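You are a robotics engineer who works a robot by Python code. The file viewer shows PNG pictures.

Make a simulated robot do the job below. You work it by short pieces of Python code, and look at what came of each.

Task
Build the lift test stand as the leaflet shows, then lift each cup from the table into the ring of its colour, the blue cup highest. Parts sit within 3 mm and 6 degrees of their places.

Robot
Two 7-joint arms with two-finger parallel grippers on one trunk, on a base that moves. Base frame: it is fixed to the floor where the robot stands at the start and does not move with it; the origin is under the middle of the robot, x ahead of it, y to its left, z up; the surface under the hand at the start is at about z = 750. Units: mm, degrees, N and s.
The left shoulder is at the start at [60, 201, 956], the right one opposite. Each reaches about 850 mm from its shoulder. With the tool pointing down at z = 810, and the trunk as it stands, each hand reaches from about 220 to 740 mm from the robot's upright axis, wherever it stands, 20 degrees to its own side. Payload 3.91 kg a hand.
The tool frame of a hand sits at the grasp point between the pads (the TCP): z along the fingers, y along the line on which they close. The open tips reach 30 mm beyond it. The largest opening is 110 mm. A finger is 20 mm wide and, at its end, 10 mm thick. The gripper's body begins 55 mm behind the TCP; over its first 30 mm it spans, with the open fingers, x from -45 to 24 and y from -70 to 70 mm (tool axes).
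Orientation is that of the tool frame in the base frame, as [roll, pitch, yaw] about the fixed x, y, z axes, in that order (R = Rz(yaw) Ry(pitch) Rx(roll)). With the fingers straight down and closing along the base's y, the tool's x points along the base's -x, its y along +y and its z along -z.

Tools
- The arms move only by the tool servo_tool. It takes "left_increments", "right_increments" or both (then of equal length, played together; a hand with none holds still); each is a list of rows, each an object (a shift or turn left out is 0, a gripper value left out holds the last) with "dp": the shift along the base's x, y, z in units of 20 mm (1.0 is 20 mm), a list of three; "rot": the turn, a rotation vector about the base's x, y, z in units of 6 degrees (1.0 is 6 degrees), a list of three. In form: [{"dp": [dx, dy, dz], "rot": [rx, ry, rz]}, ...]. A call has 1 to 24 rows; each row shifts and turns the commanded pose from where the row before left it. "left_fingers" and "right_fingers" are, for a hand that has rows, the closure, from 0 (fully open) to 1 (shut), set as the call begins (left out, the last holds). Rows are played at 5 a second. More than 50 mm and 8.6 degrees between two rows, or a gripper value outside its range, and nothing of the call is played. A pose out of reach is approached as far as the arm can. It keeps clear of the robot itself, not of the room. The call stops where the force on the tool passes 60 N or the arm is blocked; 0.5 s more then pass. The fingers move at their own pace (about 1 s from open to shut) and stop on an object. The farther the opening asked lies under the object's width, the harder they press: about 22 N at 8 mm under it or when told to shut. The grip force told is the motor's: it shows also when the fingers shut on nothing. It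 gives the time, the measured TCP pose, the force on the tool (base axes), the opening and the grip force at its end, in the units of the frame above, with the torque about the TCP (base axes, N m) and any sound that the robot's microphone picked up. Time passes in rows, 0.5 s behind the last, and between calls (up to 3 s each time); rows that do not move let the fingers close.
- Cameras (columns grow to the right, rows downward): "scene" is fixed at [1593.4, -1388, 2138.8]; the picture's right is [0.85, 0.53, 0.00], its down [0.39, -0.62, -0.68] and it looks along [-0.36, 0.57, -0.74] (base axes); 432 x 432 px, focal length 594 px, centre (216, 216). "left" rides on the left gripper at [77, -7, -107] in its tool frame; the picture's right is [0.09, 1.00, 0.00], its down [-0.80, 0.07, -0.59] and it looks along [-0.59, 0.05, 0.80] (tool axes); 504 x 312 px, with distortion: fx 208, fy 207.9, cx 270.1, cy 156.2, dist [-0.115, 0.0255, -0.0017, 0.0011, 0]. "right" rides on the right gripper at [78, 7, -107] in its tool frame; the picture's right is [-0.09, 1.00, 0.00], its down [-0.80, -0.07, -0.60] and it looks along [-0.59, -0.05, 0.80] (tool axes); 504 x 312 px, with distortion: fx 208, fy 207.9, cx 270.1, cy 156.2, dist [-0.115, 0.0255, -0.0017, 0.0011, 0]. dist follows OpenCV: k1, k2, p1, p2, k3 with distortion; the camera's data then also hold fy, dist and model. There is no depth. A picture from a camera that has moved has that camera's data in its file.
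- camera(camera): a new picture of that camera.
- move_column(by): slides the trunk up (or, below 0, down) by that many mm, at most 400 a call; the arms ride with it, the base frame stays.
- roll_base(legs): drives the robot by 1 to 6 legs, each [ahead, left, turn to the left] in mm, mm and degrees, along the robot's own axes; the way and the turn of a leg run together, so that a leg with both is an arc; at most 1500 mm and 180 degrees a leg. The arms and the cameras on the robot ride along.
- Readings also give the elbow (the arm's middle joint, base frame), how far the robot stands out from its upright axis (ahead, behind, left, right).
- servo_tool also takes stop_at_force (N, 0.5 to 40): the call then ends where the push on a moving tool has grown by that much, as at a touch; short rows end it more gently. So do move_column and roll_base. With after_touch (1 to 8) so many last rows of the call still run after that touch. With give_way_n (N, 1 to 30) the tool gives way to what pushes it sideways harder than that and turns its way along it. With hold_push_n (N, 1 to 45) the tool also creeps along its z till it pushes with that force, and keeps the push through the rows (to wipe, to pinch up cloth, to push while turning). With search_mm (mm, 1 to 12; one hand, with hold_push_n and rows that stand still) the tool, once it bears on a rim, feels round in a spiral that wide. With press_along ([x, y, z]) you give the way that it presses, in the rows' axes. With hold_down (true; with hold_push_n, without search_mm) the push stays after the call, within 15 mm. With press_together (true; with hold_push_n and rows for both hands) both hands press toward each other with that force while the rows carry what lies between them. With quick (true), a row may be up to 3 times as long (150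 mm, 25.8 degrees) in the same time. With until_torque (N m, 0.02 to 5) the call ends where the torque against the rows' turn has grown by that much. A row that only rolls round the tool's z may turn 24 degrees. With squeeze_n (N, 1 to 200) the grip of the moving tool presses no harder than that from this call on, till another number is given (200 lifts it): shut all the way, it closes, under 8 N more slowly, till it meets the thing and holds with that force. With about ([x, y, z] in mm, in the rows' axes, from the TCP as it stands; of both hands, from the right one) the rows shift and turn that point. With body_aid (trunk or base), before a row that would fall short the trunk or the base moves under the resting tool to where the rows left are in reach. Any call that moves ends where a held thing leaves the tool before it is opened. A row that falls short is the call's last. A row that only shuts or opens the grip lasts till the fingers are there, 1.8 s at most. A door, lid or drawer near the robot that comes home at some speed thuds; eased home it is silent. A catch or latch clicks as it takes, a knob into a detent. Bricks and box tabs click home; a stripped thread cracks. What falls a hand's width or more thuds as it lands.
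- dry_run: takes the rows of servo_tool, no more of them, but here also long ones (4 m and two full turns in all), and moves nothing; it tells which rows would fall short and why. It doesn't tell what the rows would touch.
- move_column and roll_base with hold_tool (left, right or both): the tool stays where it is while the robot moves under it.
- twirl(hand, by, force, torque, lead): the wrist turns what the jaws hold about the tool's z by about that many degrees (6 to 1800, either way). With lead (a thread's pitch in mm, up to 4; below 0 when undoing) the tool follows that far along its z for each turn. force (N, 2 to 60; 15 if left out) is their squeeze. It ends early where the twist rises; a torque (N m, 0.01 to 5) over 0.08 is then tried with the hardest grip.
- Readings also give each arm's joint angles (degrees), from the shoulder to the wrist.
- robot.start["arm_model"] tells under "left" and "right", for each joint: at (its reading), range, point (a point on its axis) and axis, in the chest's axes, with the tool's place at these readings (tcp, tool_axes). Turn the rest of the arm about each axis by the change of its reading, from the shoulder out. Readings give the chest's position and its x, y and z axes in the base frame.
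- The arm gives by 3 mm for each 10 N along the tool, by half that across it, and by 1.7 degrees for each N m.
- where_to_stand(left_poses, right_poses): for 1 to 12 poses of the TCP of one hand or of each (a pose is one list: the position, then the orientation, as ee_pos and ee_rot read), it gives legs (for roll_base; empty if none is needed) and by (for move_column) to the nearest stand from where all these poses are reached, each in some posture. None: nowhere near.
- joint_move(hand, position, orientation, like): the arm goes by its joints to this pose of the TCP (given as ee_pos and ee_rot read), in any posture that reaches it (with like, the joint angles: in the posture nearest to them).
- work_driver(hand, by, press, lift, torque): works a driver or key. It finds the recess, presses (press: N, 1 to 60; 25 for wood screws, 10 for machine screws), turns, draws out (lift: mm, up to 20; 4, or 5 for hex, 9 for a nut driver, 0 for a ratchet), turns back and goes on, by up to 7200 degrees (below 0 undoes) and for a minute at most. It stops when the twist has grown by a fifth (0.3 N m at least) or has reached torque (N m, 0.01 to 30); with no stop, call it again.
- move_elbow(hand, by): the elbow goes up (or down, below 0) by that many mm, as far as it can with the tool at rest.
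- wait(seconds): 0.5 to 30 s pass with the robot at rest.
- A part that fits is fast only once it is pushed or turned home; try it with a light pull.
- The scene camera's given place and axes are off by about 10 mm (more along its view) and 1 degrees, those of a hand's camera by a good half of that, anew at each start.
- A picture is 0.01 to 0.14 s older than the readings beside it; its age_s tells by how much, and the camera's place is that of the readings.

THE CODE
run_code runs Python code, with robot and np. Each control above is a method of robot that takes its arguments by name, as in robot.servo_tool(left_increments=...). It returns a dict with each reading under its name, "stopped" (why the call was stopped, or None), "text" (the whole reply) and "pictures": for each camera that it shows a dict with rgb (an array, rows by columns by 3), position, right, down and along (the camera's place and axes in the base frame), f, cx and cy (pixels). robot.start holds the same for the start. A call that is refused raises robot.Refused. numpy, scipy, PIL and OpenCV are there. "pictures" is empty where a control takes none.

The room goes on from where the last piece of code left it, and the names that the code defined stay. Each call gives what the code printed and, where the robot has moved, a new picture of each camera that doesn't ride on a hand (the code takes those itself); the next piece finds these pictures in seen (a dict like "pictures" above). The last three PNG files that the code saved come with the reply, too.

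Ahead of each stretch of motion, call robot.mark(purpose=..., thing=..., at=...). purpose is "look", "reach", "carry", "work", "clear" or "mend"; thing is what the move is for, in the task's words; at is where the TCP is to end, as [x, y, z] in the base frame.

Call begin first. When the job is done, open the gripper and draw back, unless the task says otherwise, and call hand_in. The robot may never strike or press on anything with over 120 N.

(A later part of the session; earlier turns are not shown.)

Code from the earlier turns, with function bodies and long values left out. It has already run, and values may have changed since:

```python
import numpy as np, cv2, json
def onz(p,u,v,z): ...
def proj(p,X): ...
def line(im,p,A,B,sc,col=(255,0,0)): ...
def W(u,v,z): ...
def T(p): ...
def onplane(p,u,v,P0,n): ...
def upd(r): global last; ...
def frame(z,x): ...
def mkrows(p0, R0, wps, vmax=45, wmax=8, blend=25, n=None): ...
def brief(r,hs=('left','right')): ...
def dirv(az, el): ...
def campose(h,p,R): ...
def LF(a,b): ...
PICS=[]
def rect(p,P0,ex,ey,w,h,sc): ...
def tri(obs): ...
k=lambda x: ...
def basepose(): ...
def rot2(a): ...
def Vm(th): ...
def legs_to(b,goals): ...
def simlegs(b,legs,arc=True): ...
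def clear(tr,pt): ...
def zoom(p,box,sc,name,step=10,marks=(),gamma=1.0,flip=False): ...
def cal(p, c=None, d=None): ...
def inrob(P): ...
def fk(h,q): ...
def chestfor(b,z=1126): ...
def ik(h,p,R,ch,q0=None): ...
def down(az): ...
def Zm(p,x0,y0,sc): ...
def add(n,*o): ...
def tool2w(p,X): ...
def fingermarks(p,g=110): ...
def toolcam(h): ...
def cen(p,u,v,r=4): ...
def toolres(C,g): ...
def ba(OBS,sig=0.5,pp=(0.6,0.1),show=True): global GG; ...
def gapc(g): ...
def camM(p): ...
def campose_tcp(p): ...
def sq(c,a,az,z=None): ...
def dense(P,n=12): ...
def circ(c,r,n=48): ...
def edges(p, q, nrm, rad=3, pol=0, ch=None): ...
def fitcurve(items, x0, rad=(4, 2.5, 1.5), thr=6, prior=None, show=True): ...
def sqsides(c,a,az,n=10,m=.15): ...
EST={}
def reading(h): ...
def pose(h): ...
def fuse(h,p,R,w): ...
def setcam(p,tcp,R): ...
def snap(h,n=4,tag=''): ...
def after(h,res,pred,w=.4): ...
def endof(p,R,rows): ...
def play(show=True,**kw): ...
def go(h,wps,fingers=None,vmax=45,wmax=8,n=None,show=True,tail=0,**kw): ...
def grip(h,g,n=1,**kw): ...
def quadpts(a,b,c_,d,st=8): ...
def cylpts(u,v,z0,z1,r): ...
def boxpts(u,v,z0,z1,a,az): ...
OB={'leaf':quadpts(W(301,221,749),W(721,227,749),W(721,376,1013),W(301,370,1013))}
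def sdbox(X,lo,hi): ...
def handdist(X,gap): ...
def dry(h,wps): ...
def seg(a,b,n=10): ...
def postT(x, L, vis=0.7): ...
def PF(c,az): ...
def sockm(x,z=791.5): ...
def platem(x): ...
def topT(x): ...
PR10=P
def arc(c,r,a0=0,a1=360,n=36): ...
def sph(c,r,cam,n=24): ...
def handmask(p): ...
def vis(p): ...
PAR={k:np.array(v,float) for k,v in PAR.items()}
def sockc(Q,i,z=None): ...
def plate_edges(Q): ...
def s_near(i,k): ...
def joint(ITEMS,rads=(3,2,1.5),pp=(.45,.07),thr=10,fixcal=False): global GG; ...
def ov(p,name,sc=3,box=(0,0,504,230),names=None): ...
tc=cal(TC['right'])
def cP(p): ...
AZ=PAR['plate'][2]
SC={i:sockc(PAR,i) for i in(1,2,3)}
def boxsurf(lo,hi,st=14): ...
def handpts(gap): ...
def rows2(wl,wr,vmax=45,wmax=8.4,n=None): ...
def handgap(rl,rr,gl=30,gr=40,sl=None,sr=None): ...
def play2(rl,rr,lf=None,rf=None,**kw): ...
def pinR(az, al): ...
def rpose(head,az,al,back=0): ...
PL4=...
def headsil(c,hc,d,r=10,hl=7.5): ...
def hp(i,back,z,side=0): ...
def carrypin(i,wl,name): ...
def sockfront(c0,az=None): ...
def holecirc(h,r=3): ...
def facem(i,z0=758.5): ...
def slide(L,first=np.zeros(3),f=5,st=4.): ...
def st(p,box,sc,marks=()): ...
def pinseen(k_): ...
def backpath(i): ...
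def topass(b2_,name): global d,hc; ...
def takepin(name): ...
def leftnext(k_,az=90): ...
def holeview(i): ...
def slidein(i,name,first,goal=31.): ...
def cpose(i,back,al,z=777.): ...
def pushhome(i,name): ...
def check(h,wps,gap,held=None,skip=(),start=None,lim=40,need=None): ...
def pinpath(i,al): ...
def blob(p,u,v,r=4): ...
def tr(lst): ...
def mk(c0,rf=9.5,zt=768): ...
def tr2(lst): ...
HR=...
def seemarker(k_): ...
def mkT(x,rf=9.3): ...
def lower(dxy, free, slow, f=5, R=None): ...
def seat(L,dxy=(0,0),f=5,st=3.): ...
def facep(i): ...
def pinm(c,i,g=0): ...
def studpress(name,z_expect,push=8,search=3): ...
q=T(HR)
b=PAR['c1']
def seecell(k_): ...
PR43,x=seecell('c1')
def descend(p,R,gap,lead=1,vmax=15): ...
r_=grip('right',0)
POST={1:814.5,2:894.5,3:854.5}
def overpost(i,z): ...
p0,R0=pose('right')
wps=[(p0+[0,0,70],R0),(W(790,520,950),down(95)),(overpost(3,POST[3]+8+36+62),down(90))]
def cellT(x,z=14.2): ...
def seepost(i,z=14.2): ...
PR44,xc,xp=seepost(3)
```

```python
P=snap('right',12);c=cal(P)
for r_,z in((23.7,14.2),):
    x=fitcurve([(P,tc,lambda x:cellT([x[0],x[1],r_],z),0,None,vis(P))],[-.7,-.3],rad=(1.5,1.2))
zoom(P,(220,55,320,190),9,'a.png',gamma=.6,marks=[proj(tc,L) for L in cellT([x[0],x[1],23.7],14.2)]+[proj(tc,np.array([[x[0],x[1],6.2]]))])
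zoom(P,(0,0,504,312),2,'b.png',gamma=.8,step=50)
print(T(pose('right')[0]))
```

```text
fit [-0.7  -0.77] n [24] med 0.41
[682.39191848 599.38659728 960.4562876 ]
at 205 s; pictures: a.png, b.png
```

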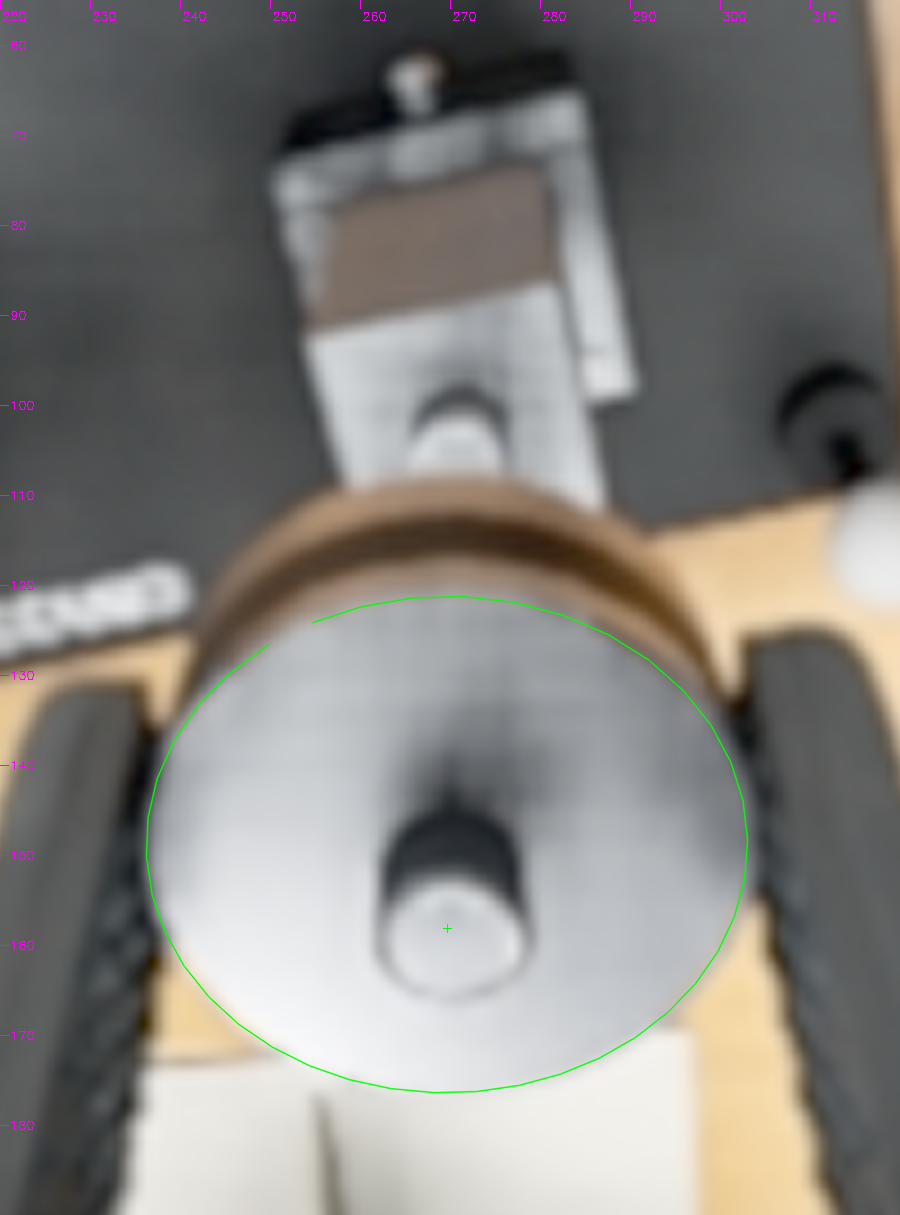

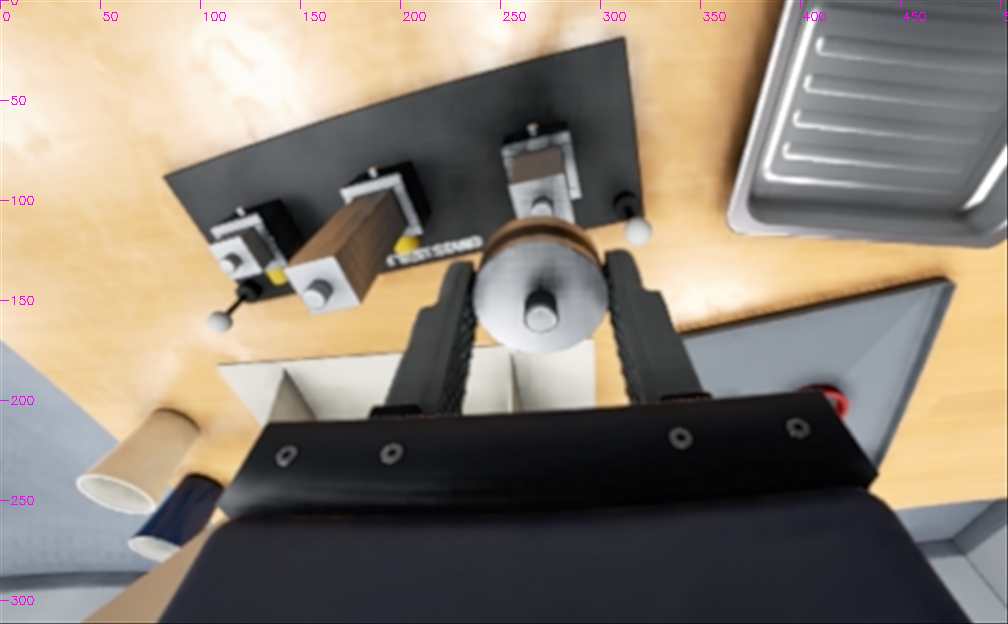

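```python
R=down(90)
tgt=W(683.2,598.8,902)-R.apply([-1,-.3,0])
robot.mark(purpose='carry',thing='load cell',at=tgt.tolist())
r=go('right',[(tgt,R)],vmax=20)
r=studpress('load cell',890.5)
print(r['text'])
P=snap('right',8);zoom(P,(200,55,340,200),6,'a.png',gamma=.7)
print(T(pose('right')[0]))
```

```text
off [ 1.1 -0.6  0.1]t 206.4 stopped: None
  right [1064.7, -22.2, 902.1] [-179.8, -0.2, 70.4] uvz [684.7 599.6 902.1] F [0.8, 0.0, -2.3] M [0.01, 0.01, 0.01] gap 47.2 g 22.2 
    q [25.0, 21.5, -26.1, 126.9, -12.9, 18.8, -36.6] elb [ 747.  681. 1401.]
  | right joints allow a turn about the tool's z of: [280.0, -170.0]
  | stops so far: 1
  off [ -1.4  -1.2 -11.5]t 224.5 stopped: None
  right [1062.5, -22.9, 890.5] [179.8, -0.1, 70.6] uvz [682.9 598.2 890.5] F [1.0, 0.9, 5.0] M [0.11, 0.01, -0.06] gap 47.0 g 21.6 
    q [28.2, 23.9, -23.7, 126.1, -12.3, 17.1, -37.6] elb [ 736.  671. 1393.]
  | right joints allow a turn about the tool's z of: [280.0, -180.0]
  | the right tool went since the first touch: [-1.6, 0.4, -0.6]
  | stops so far: 1
z 890.5 expected 890.5
time_s: 224.5
left_ee_pos: [1578.9, -382.5, 1051.8]
left_ee_rot: [179.9, -0.1, 70.5]
left_force: [0.1, -0.2, 0.0]
left_mean force: [-0.02, 0.02, 0.01]
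left_moment: [0.04, 0.0, -0.03]
left_finger_gap: 25.7
left_grasp_force: 0.0
left_joint angles: [18.9, 25.2, 35.8, 107.7, -38.6, 63.3, 36.5]
left_elbow: [1810.1, -226.6, 1399.9]
right_ee_pos: [1062.5, -22.9, 890.5]
right_ee_rot: [179.8, -0.1, 70.6]
right_force: [1.0, 0.9, 5.0]
right_mean force: [-0.85, -0.36, 5.67]
right_moment: [0.11, 0.01, -0.06]
right_finger_gap: 47.0
right_grasp_force: 21.6
right_joint angles: [28.2, 23.9, -23.7, 126.1, -12.3, 17.1, -37.6]
right_elbow: [1136.4, 28.5, 1392.9]
right joints allow a turn about the tool's z of: [280.0, -180.0]
the right tool went since the first touch: [-1.6, 0.4, -0.6]
trunk travel left (down, up): [-570.0, 20.0]
robot x, y, heading: [1545.3, 75.8, -109.6]
stands out: [476.0, 287.0, 426.0, 479.0]
chest position: [1545.2, 73.8, 1126.0]
chest axes: [[-0.3352, -0.9421, -0.0012], [0.9421, -0.3352, 0.0002], [-0.0006, -0.0011, 1.0]]
stops so far: 1
[682.41715864 598.48595679 889.67519457]
at 225 s; pictures: scene, a.png
```

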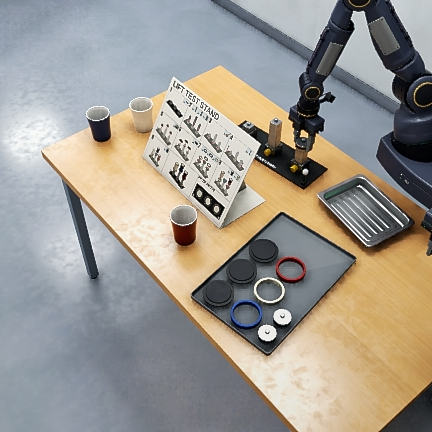

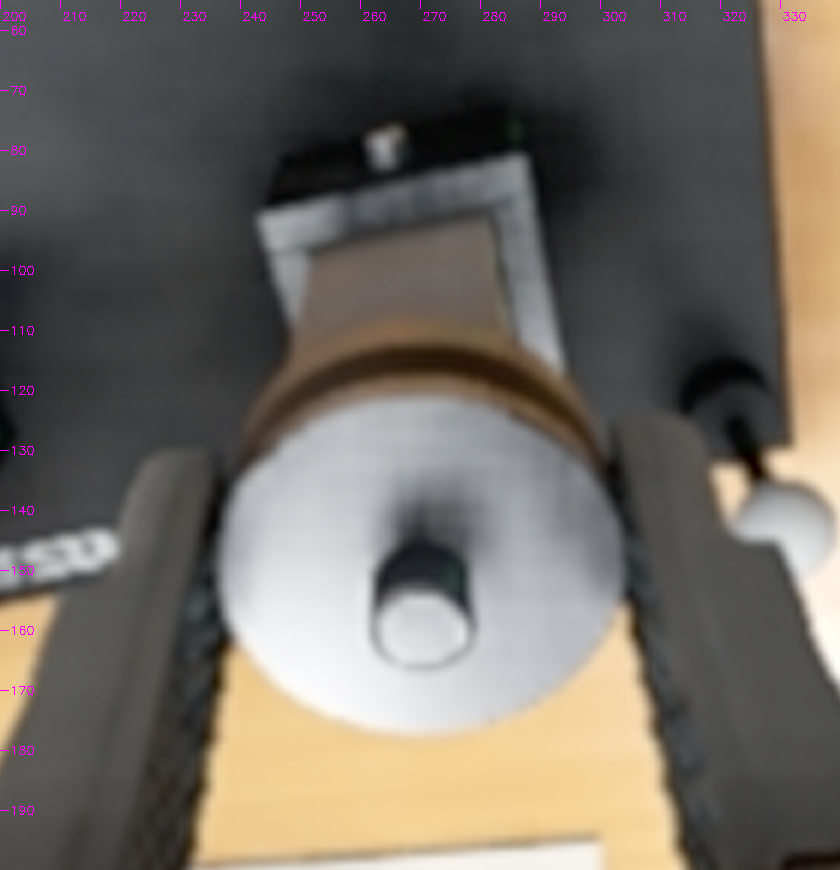

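```python
for p in PICS:
    q=T(np.array(p['position']))
    if p['hand']!='scene' and q[1]<330: print(p['id'],p['hand'],p['tag'],q.round())
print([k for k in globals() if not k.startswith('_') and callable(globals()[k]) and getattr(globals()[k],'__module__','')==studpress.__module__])
import os;print(os.listdir('.'))
```

```text
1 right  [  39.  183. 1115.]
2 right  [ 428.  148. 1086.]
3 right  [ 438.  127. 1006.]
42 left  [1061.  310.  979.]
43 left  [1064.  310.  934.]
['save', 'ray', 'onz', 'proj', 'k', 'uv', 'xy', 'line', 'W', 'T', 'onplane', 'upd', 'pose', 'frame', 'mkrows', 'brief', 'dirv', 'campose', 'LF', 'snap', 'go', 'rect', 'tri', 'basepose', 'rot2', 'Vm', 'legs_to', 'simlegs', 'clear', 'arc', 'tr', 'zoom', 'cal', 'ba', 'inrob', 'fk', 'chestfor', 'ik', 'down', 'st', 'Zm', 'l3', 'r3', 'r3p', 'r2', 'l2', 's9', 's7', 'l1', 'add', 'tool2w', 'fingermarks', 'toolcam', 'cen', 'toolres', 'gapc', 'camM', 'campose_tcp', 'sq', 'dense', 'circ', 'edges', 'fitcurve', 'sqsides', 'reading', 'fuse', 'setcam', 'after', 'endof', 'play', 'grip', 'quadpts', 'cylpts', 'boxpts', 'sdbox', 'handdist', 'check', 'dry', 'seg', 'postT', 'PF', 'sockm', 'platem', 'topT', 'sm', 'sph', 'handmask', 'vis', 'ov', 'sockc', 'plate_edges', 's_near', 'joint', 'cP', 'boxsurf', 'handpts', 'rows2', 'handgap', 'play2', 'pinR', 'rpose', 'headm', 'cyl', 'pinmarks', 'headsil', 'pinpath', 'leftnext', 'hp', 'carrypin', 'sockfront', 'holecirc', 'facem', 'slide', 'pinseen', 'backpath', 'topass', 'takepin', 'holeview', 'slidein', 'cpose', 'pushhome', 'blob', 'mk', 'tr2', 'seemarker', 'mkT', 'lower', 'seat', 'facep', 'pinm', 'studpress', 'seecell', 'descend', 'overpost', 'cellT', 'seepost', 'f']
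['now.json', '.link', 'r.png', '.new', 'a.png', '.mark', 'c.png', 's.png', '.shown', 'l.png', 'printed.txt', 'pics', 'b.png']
at 225 s; pictures: none, as the robot has not moved
```

```python
zoom(PICS[2],(0,0,504,312),2.5,'a.png',step=50)
zoom(PICS[3],(0,0,504,312),2.5,'b.png',step=50)
```

```text
at 225 s; pictures: a.png, b.png
```

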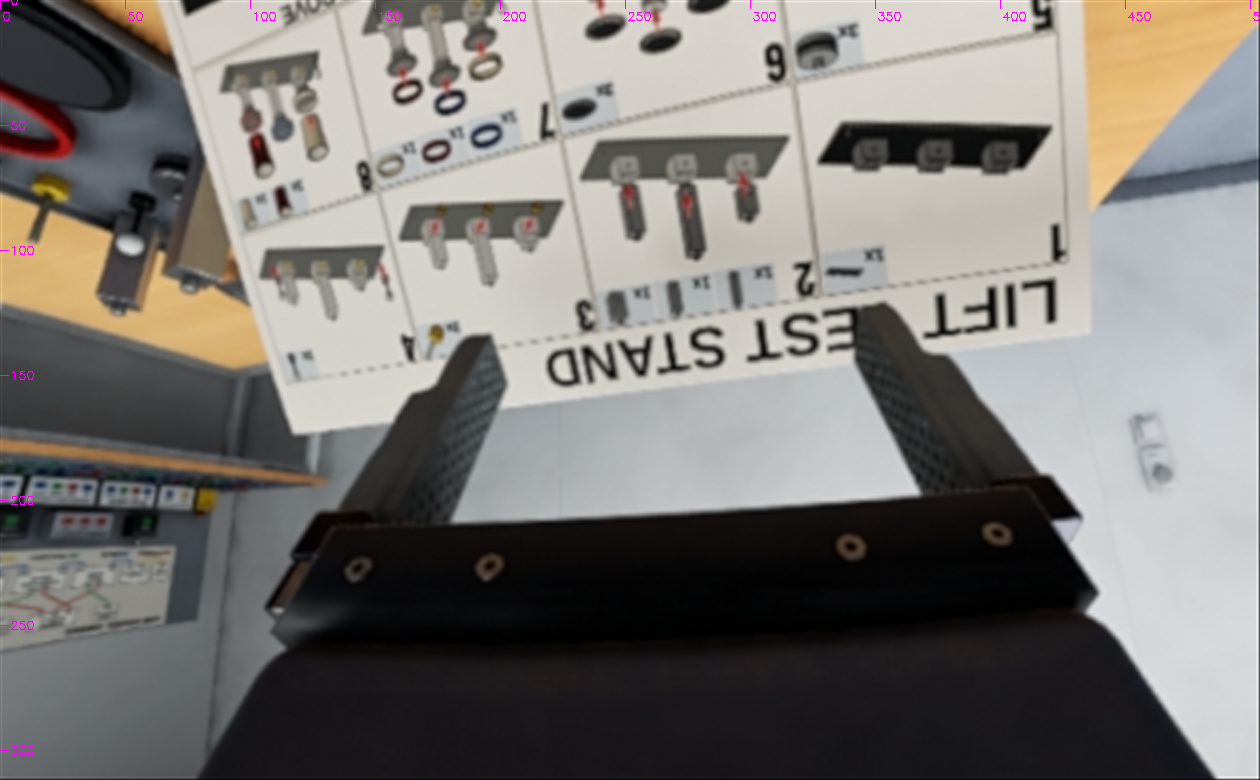

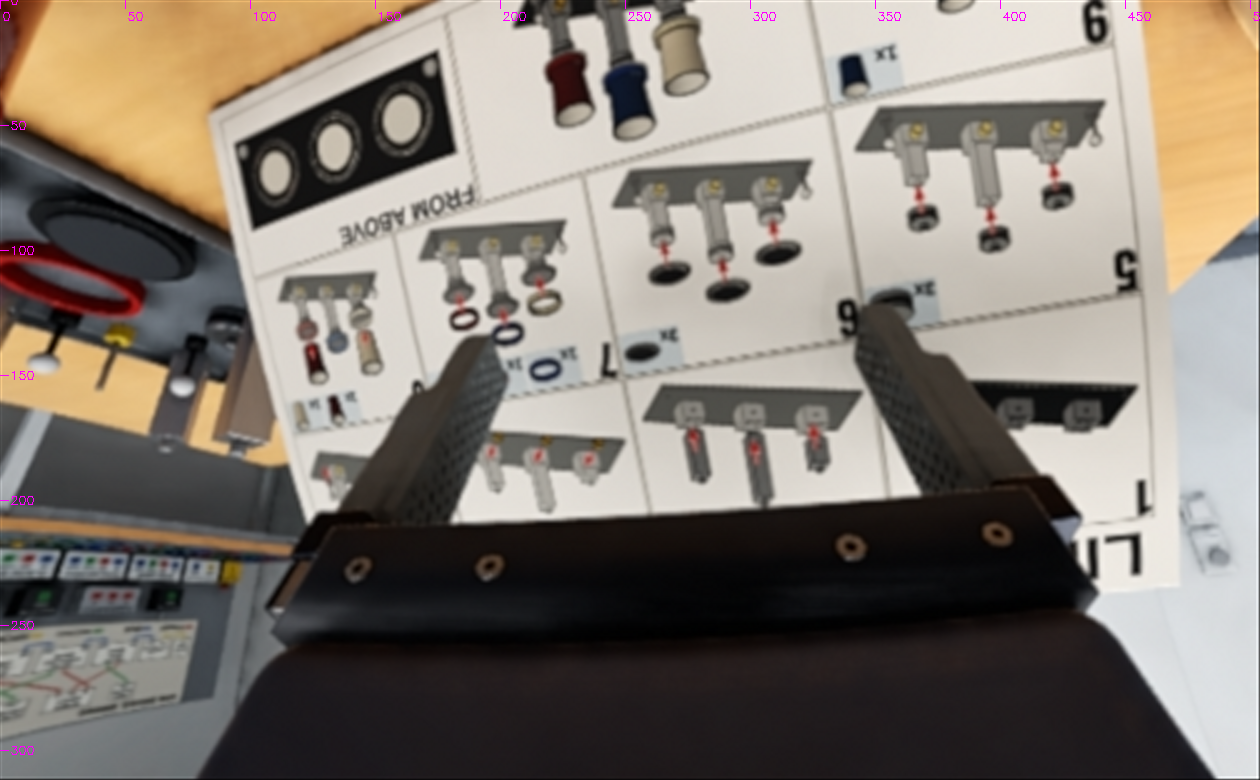

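```python
robot.mark(purpose='work',thing='load cell',at=pose('right')[0].tolist())
r=play(right_increments=[{'dp':[0,0,0]}]*3,hold_push_n=20)
print([l for l in r['text'].split('\n') if 'sound' in l.lower() or 'heard' in l.lower() or 'mean force' in l])
P=snap('right',8);zoom(P,(200,55,340,200),6,'a.png',gamma=.7)
```

```text
off [ 0.6 -0.6  0.6]t 225.3 stopped: None
  right [1062.8, -23.1, 890.3] [-179.9, 0.3, 70.0] uvz [683.2 598.1 890.3] F [0.8, 0.0, 16.5] M [0.0, -0.08, -0.02] gap 47.0 g 21.5 
    q [28.2, 24.0, -23.8, 126.3, -12.2, 16.3, -37.4] elb [ 735.  673. 1395.]
  | right joints allow a turn about the tool's z of: [280.0, -180.0]
  | stops so far: 1
['left_mean force: [-0.1, 0.31, -0.08]', 'right_mean force: [0.51, 0.67, 13.9]']
at 225 s; pictures: scene, a.png
```

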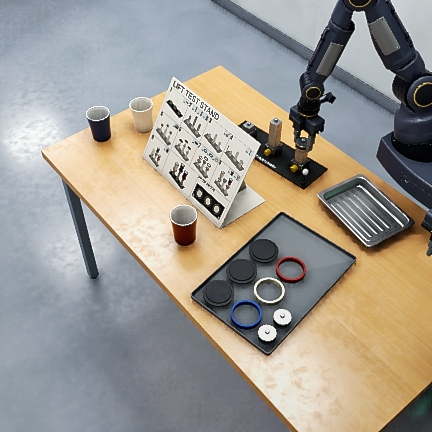

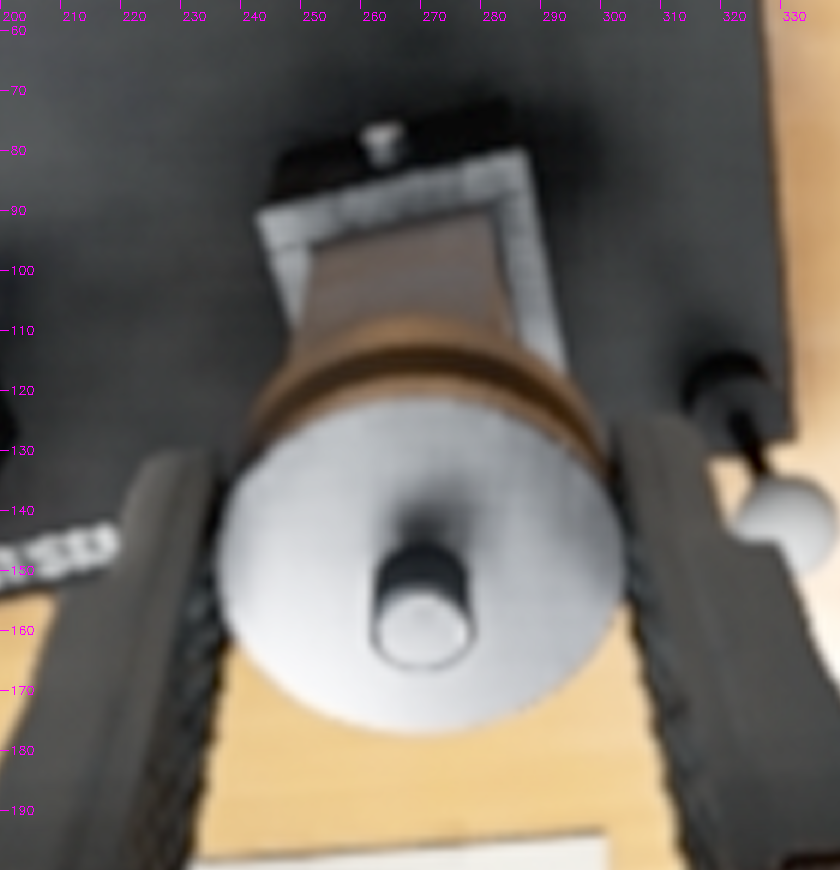

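```python
OB['cell3']=np.r_[cylpts(682.6,599,854.5,876.5,24),cylpts(682.6,599,876.5,885,5)]
for k_ in('rr','rw','rb'): OB[k_]=np.concatenate([circ(W(*PAR[k_],z),r_,60) for z in(756,762,768.4) for r_ in(36.5,42.2)])
TR=[(876,8),(1140,60),(1063,470),(806,426)]
OB['tray']=np.concatenate([seg(W(*TR[i],z),W(*TR[(i+1)%4],z),120) for i in range(4) for z in(756,763)])
b0=basepose();print(b0)
goal=(1075,740,-90)
for nm,p_,az in(('c2',(1080.6,154.9,788),50),('c2',(1080.6,154.9,845),50),('c3',(1092,90.9,788),56),('c3',(1092,90.9,788),146),('c3',(1092,90.9,845),146),('l3',(906,72,785),100),('rb',(1009,89,785),100),('s1',(454.7,567,850),50),('s2',(568.6,583,930),50),('s3',(682.6,599,900),90),('s3',(682.6,599,1000),90),('red',(684,121,850),60)):
    print(nm,az,ik('right',W(*p_),down(az),chestfor(goal)))
p0,R0=pose('right')
wps=[(p0+[0,0,50],R0),(W(790,560,950),down(78)),(W(1111,266,847),down(50))]
check('right',wps,60,skip=('cell3','post3','s3'));dry('right',wps)
```

```text
[1105.70769078  851.19767537  -90.24772989]
c2 50 (array([-21.7152842 ,  84.999797  , -13.1366817 ,  53.2528608 ,
        -7.55597626,  49.15441882,  65.06057028]), np.float64(0.0025003160193772557))
c2 50 (array([-23.76651524,  77.85102914, -12.86547252,  57.20399963,
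        -7.75678582,  52.68507004,  65.33838153]), np.float64(0.002069439864936197))
c3 56 (array([-16.12917211, 100.45301222,  -7.32386968,  16.24465397,
       -12.69461282,  69.7982761 ,  56.17638504]), np.float64(0.011522040164612427))
c3 146 (array([-15.6169044 , 100.37562644,  -3.73694313,  16.30360345,
       -16.56486519,  69.90573885, -33.25633315]), np.float64(0.011736777082802033))
c3 146 (array([-17.73063346,  91.26584414,  -4.13784346,  25.41948119,
       -15.85685747,  70.34197558, -32.1085373 ]), np.float64(0.006736327178893775))
l3 100 (array([ -0.6699878 ,  87.86232877,  -8.33913856,  31.75944346,
       -13.38461502,  61.2810571 ,  -3.10418862]), np.float64(0.005253838636573801))
rb 100 (array([-10.0997874 ,  90.52056928,  -8.37863054,  33.35725359,
       -13.07437714,  60.39304015,   6.82696452]), np.float64(0.004925580624656908))
s1 50 (array([ 72.96476755,  35.07856238,  -2.45696717,  94.84695436,
        -7.48402936,  30.96288129, -28.95071321]), np.float64(0.0012377895295934685))
s2 50 (array([ 55.03236382,  13.54463417, -17.87468735, 121.02798788,
        -4.65165662,  27.07658735, -27.9457626 ]), np.float64(0.001294556213108512))
s3 90 (array([ 54.65134392,  13.15510096, -12.53945137, 142.71486549,
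       -40.55847439,   7.90022018, -26.94043385]), np.float64(0.0018426395264076534))
s3 90 (array([ 17.88166094, -16.41340528, -36.93384587, 140.21354965,
       -33.42548643,  40.90440567, -31.78318094]), np.float64(0.0008436360573377184))
red 60 (array([ 15.7480532 ,  68.05876925, -10.90820819,  47.12862832,
       -10.28973529,  58.90050424,  15.57866311]), np.float64(0.002813980841369281))
clearance {}
dry: every row is in reach
at 225 s; pictures: scene
```

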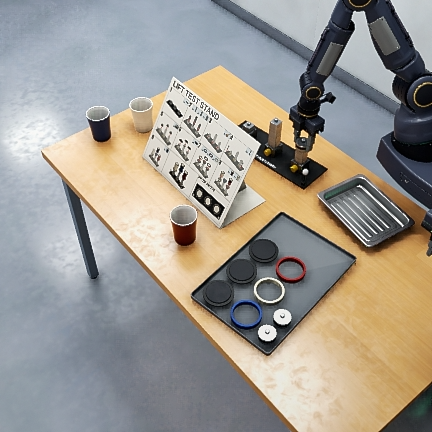

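```python
p0,R0=pose('right')
goal=(1078,728,-90.2)
wps=[(p0+[0,0,50],R0),(W(790,560,950),down(78)),(W(1108.3,278.1,848),down(52))]
check('right',wps,58,skip=('cell3','post3','s3'),need=25);assert dry('right',wps)
robot.mark(purpose='clear',thing='load cell',at=(p0+[0,0,50]).tolist())
grip('right',58)
robot.mark(purpose='reach',thing='second load cell',at=W(1080.6,154.9,848).tolist())
r=go('right',wps)
lg=[[float(a) for a in l] for l in legs_to(basepose(),[(1080,825,-90.2),goal])];print(lg)
r=upd(robot.roll_base(legs=lg));print(r['stopped']);brief(r,('left','right'))
for h in('left','right'): EST[h]=reading(h)
print(basepose())
```

```text
clearance {}
dry: every row is in reach
  off [-0.7  1.3 -1.2]t 226.7 stopped: None
  right [1062.1, -21.4, 888.7] [-180.0, 0.2, 70.0] uvz [682.  599.5 888.7] F [0.5, 0.0, -0.2] M [-0.01, 0.02, 0.0] gap 58.2 g 0.0 
    q [28.1, 23.9, -23.8, 126.3, -12.2, 16.4, -37.3] elb [ 736.  674. 1395.]
  | right joints allow a turn about the tool's z of: [280.0, -180.0]
  | stops so far: 1
  off [-1.1 -0.2 -5.4]t 230.9 stopped: None
  right [1356.7, -466.1, 842.6] [-179.9, 0.0, 32.6] uvz [1107.3  277.5  842.6] F [0.8, -0.2, 0.1] M [-0.02, -0.03, -0.01] gap 58.2 g 0.1 
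    q [-29.7, 77.5, -23.5, 62.3, 5.8, 49.6, 56.3] elb [1031.  507. 1252.]
  | right joints allow a turn about the tool's z of: [140.0, -260.0]
  | stops so far: 1
[[26.3, -25.6, 0.05], [97.0, -1.7, 0.0]]
None
t 232.9 stopped: None
  left [1512.6, -491.1, 1050.6] [180.0, -0.2, 70.5] uvz [1262.7  305.6 1050.6] F [0.2, 0.5, 0.6] M [0.02, 0.0, 0.0] gap 25.7 g 0.1 
    q [18.9, 25.1, 35.9, 107.9, -38.5, 63.2, 36.5] elb [1429.  532. 1397.]
  right [1288.9, -573.9, 841.9] [-179.8, -0.1, 32.6] uvz [1079.1  153.3  841.9] F [0.3, 0.5, 0.8] M [0.02, 0.0, 0.0] gap 58.2 g 0.0 
    q [-29.7, 77.5, -23.5, 62.3, 5.8, 49.6, 56.3] elb [1005.  382. 1248.]
  | stops so far: 1
[1080.79609454  728.08669953  -90.34772989]
at 233 s; pictures: scene
```

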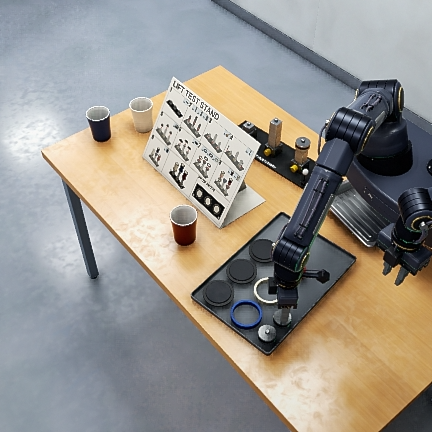

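```python
P,x=seecell('c2');c=cal(P);P45=P
x3=fitcurve([(P,c,lambda x:[arc(W(x[0],x[1],773.8),x[2])],1,(.33,.33,.33),vis(P))],[*PAR['c3'],23.6],rad=(4,2,1.5))
mk_=[proj(c,seg(W(*TR[i],763),W(*TR[(i+1)%4],763),40)) for i in range(4)]+[proj(c,circ(W(*PAR[k_],768.4),42.2)) for k_ in('rr','rw','rb')]
zoom(P,(60,0,480,240),3,'b.png',gamma=.7,step=20,marks=mk_)
print(T(pose('right')[0]))
```

```text
fit [1081.15  154.15   24.  ] n [36] med 0.03
fit [1092.39   89.98   24.07] n [14] med 0.02
[1079.05334385  153.3659941   841.40267489]
at 233 s; pictures: a.png, b.png
```

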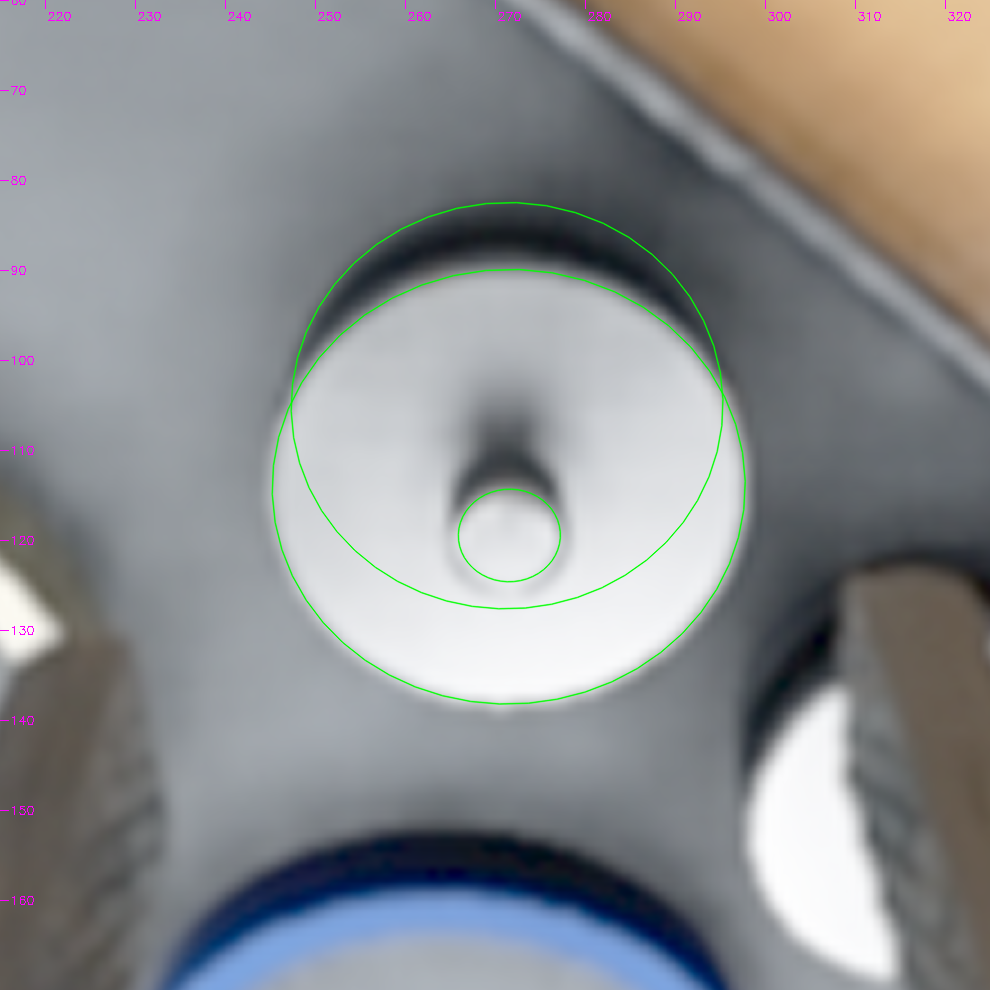

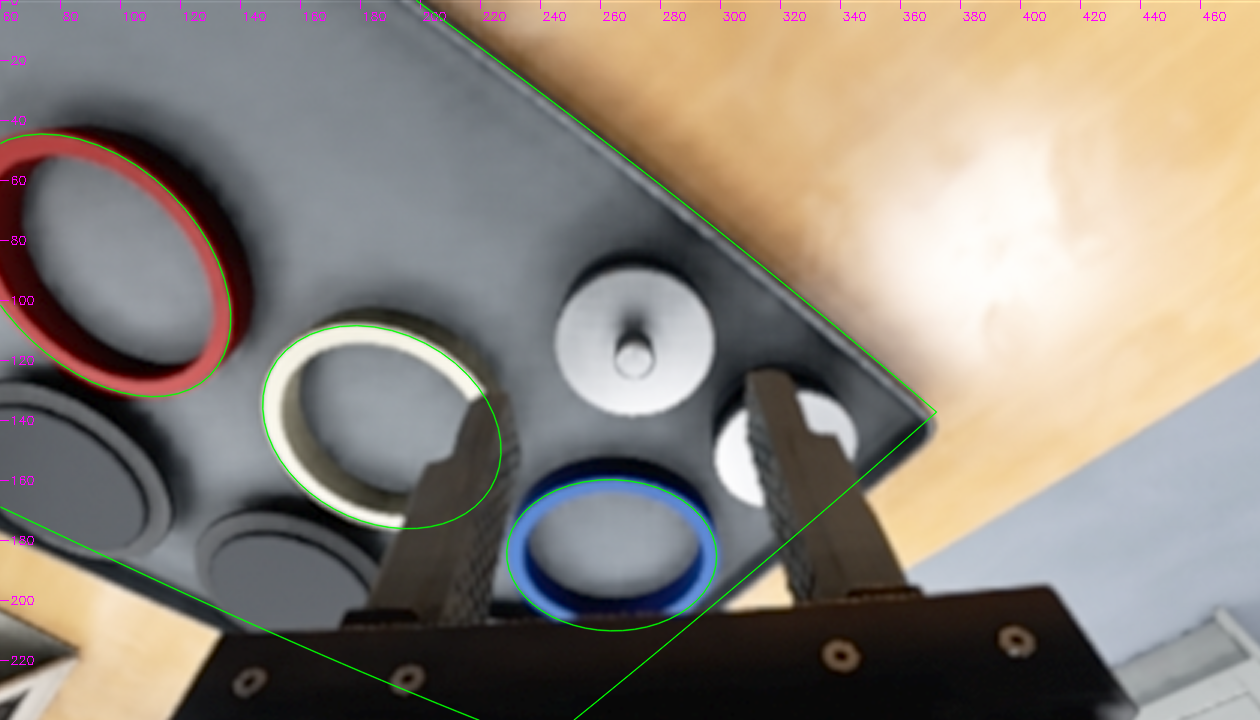

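```python
for nm,pts in(('+u inner',[(272.5,60),(325,103.5)]),('+u outer',[(277,60),(325,98.5)]),('-v outer',[(369,146),(350,163),(320,187),(302,202)]),('-u outer',[(60,179),(133,211)])):
    print(nm,[T(onz(c,q,762)).round(1)[:2] for q in pts])
zoom(P,(290,100,390,210),9,'a.png',gamma=.5)
zoom(P,(0,90,220,240),5,'b.png',gamma=.5)
P44=PICS[-2];print(P44['id'],T(np.array(P44['position'])))
```

```text
Traceback (most recent call last):
  File "code91", line 2, in <module>
    print(nm,[T(onz(c,q,762)).round(1)[:2] for q in pts])
                ~~~^^^^^^^^^
TypeError: onz() missing 1 required positional argument: 'z'
at 233 s; pictures: none, as the robot has not moved
```

```python
for nm,pts in(('+u inner',[(272.5,60),(325,103.5)]),('+u outer',[(277,60),(325,98.5)]),('-v outer',[(369,146),(350,163),(320,187),(302,202)]),('-u outer',[(60,179),(133,211)])):
    print(nm,[T(onz(c,*q,762)).round(1)[:2] for q in pts])
zoom(P,(290,100,390,210),9,'a.png',gamma=.5)
zoom(P,(0,90,220,240),5,'b.png',gamma=.5)
```

```text
+u inner [array([1113.1,  187.4]), array([1123.4,  124.9])]
+u outer [array([1115.9,  184.8]), array([1126.3,  129. ])]
-v outer [array([1132.2,   51. ]), array([1104.3,   44.8]), array([1056.6,   37.1]), array([1022.9,   30.5])]
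-u outer [array([806.3, 282.2]), array([826.3, 179.7])]
at 233 s; pictures: a.png, b.png
```

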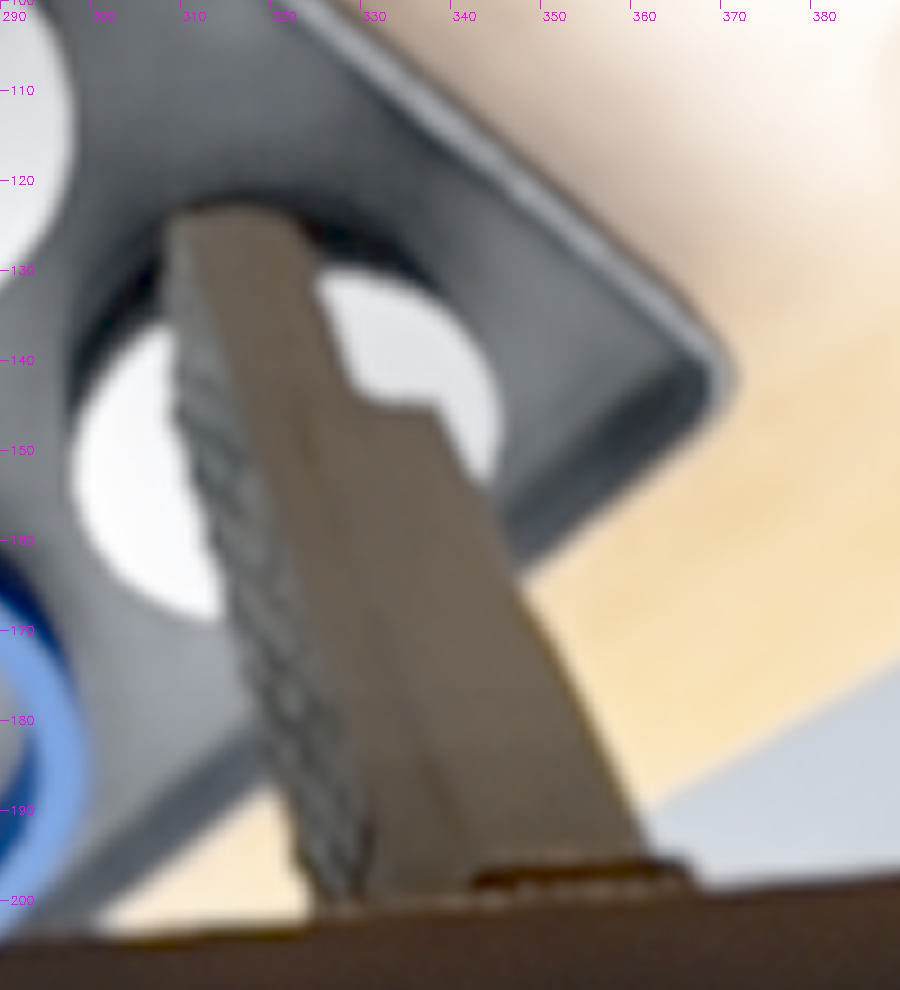

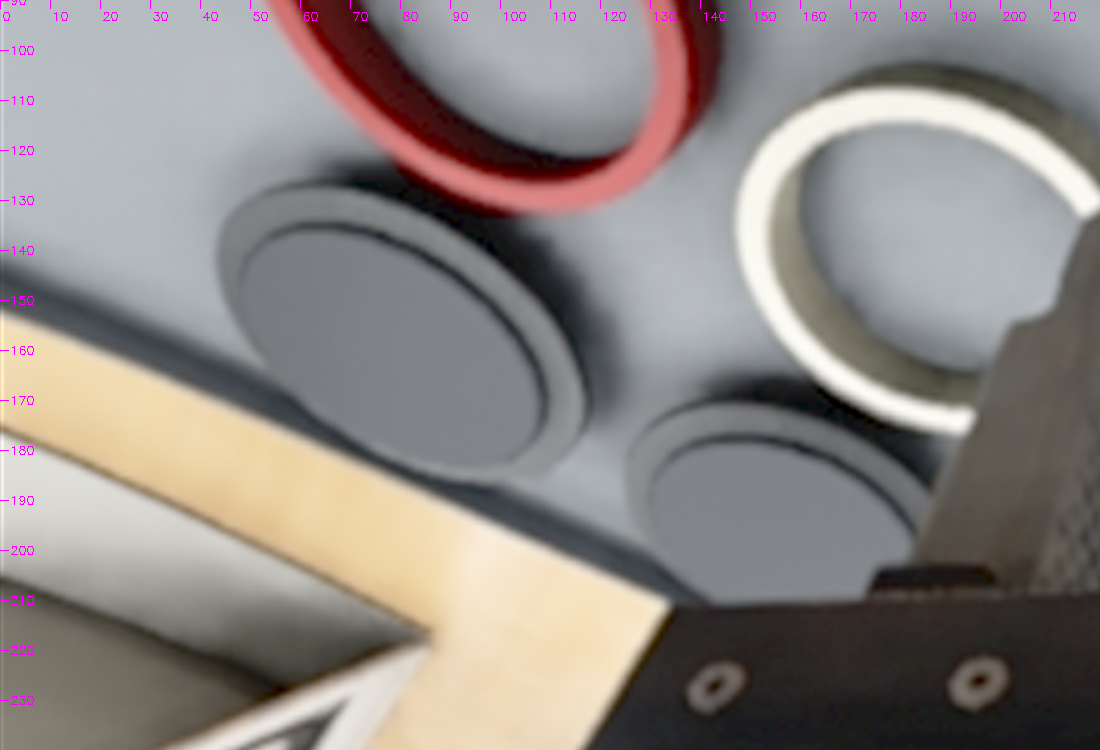

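```python
def isect(a,b,c_,d):
    a,b,c_,d=map(np.array,(a,b,c_,d));t=np.linalg.solve(np.c_[b-a,c_-d],c_-a);return a+t[0]*(b-a)
eU=((1113.1,187.4),(1123.4,124.9));eV=((1104.3,48.5),(1022.9,34.2));eL=((811,283),(831,180.5));eT=((1063,467),(806,423))
TR=[isect(*eL,*eV),isect(*eV,*eU),isect(*eU,*eT),isect(*eT,*eL)];print(np.round(TR))
OB['tray']=np.concatenate([seg(W(*TR[i],z),W(*TR[(i+1)%4],z),200) for i in range(4) for z in(756,763)])
PAR['c2']=x[:2];PAR['c3']=x3[:2];OB['c3']=cylpts(*x3[:2],752,773.8,24)
R=down(46);tgt=W(x[0],x[1],788.5)
check('right',[(tgt,R)],58,skip=('c2',),need=4);assert dry('right',[(tgt,R)])
robot.mark(purpose='reach',thing='second load cell',at=tgt.tolist())
r=go('right',[(tgt,R)],vmax=18)
assert not r['stopped'] and np.linalg.norm(reading('right')[0]-tgt)<3
r=grip('right',0)
P=snap('right',8);zoom(P,(200,70,340,200),6,'a.png',gamma=.6);print(T(pose('right')[0]))
```

```text
[[ 865.    6.]
 [1135.   54.]
 [1067.  468.]
 [ 784.  419.]]
clearance {('tray', 'fing'): (6, [1081.0, 154.0, 788.0]), ('c3', 'fing'): (8, [1081.0, 154.0, 788.0]), ('rw', 'fing'): (14, [1081.0, 154.0, 801.0])}
dry: every row is in reach
  off [ 0.2 -0.1  0.2]t 234.3 stopped: None
  right [1291.3, -573.9, 788.7] [-179.9, 0.1, 26.7] uvz [1081.3  154.1  788.7] F [-1.2, -0.9, 0.6] M [0.03, -0.01, 0.03] gap 58.2 g 0.1 
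    q [-28.0, 84.3, -24.1, 58.8, 7.8, 46.0, 61.5] elb [1011.  370. 1211.]
  | right joints allow a turn about the tool's z of: [130.0, -260.0]
  | stops so far: 1
  off [0.  0.1 0.1]t 235.5 stopped: None
  right [1291.2, -573.7, 788.6] [-179.8, 0.0, 26.7] uvz [1081.2  154.3  788.6] F [0.3, 0.0, 0.5] M [-0.02, -0.01, 0.01] gap 47.5 g 22.2 
    q [-28.0, 84.3, -24.1, 58.8, 7.8, 46.1, 61.5] elb [1011.  370. 1211.]
  | right joints allow a turn about the tool's z of: [130.0, -260.0]
  | stops so far: 1
[1081.08597423  154.40698128  788.24301037]
at 236 s; pictures: scene, a.png
```

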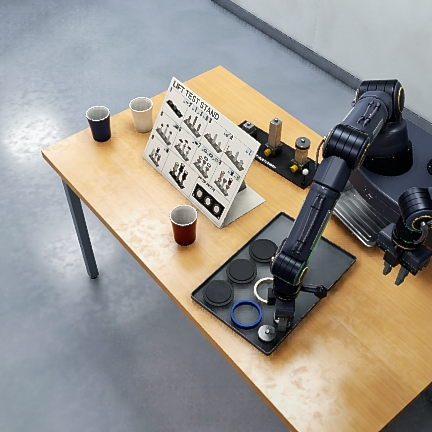

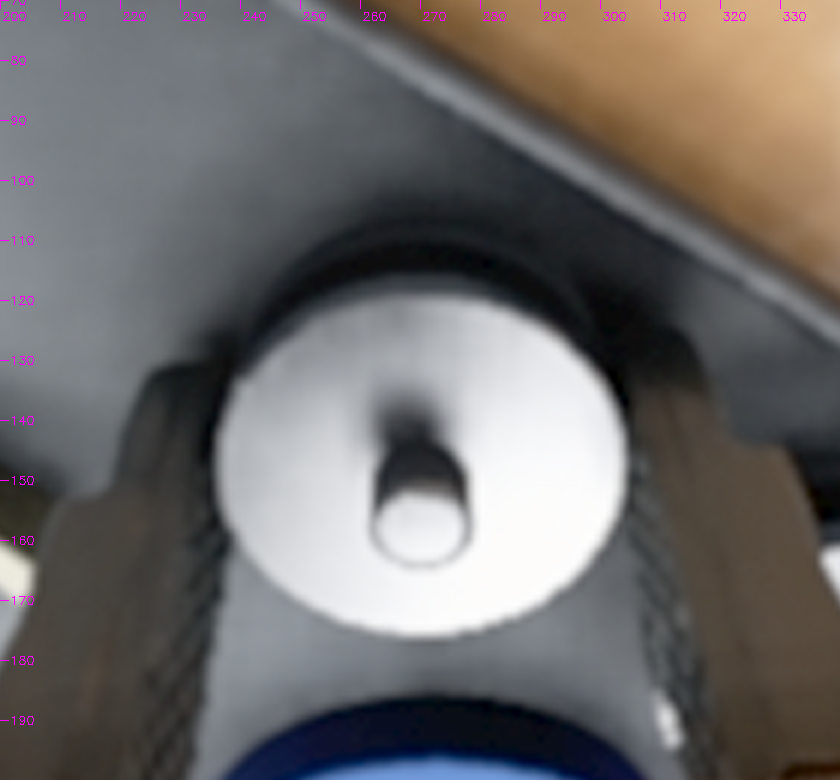

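```python
xh=fitcurve([(P,tc,lambda x:cellT(x,14.4),1,(.33,.33,.33),vis(P))],[0,0,24],rad=(3,2,1.5))
OB.pop('c2',None)
p0,R0=pose('right');R=down(46)
HC=([-24,-24,6],[24,24,36])
wps=[(p0+[0,0,55],R0),(W(850,460,950),R),(W(700,560,968),R),(W(540,572,968),R),(overpost(1,925),R)]
check('right',wps,47,held=HC,skip=('tray','c3','rw','rb'),need=25);assert dry('right',wps)
robot.mark(purpose='carry',thing='second load cell',at=overpost(1,851).tolist())
r=go('right',wps)
P=snap('right',12);c=cal(P);PR46=P
zoom(P,(0,0,504,312),2.5,'b.png',gamma=.7,step=50)
i=1
def postmarks(i,x,c): 
    F=PF(W(x[0],x[1],POST[i]),AZ);return [proj(c,np.array([F(15,15),F(15,-15),F(-15,-15),F(-15,15),F(15,15)])),proj(c,circ(W(x[0],x[1],POST[i]+8),5))]
zoom(P,(220,55,320,190),9,'a.png',gamma=.6,marks=postmarks(1,T(SC[1]),c)+[proj(tc,L) for L in cellT(xh,14.4)])
print(T(pose('right')[0]))
```

```text
fit [ 0.2  -0.18 24.  ] n [24] med 0.11
clearance {('post2', 'held'): (23, [523.0, 571.0, 959.0]), ('post2', 'fing'): (34, [509.0, 570.0, 953.0])}
Traceback (most recent call last):
  File "code94", line 6, in <module>
    check('right',wps,47,held=HC,skip=('tray','c3','rw','rb'),need=25);assert dry('right',wps)
    ~~~~~^^^^^^^^^^^^^^^^^^^^^^^^^^^^^^^^^^^^^^^^^^^^^^^^^^^^^^^^^^^^^
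  File "code61", line 14, in check
    if need is not None: assert min(v[0] for v in best.values())>=need,'too close'
                                ^^^^^^^^^^^^^^^^^^^^^^^^^^^^^^^^^^^^^^
AssertionError: too close
at 236 s; pictures: none, as the robot has not moved
```

```python
wps=[(p0+[0,0,55],R0),(W(850,460,950),R),(W(700,560,970),R),(W(515,570,970),R),(overpost(1,925),R)]
check('right',wps,47,held=HC,skip=('tray','c3','rw','rb'),need=25);assert dry('right',wps)
robot.mark(purpose='carry',thing='second load cell',at=overpost(1,851).tolist())
r=go('right',wps)
P=snap('right',12);c=cal(P);PR46=P
zoom(P,(0,0,504,312),2.5,'b.png',gamma=.7,step=50)
def postmarks(i,x,c): 
    F=PF(W(x[0],x[1],POST[i]),AZ);return [proj(c,np.array([F(15,15),F(15,-15),F(-15,-15),F(-15,15),F(15,15)])),proj(c,circ(W(x[0],x[1],POST[i]+8),5))]
zoom(P,(220,55,320,190),9,'a.png',gamma=.6,marks=postmarks(1,T(SC[1]),c)+[proj(tc,L) for L in cellT(xh,14.4)])
print(T(pose('right')[0]))
```

```text
clearance {('post2', 'held'): (31, [544.0, 568.0, 970.0]), ('post2', 'fing'): (37, [574.0, 567.0, 970.0])}
dry: every row is in reach
  off [ 0.  -0.1  1.1]t 241.0 stopped: None
  right [836.9, 23.2, 926.1] [180.0, 0.0, 26.7] uvz [454.7 566.9 926.1] F [0.5, 0.5, -1.6] M [-0.01, 0.02, 0.01] gap 47.5 g 21.1 
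    q [-58.8, -42.8, -109.9, 96.6, -59.6, 59.2, 9.3] elb [ 607.  791. 1291.]
  | right joints allow a turn about the tool's z of: [180.0, -190.0]
  | stops so far: 1
[454.84665029 566.48514719 925.69203612]
at 241 s; pictures: scene, b.png, a.png
```

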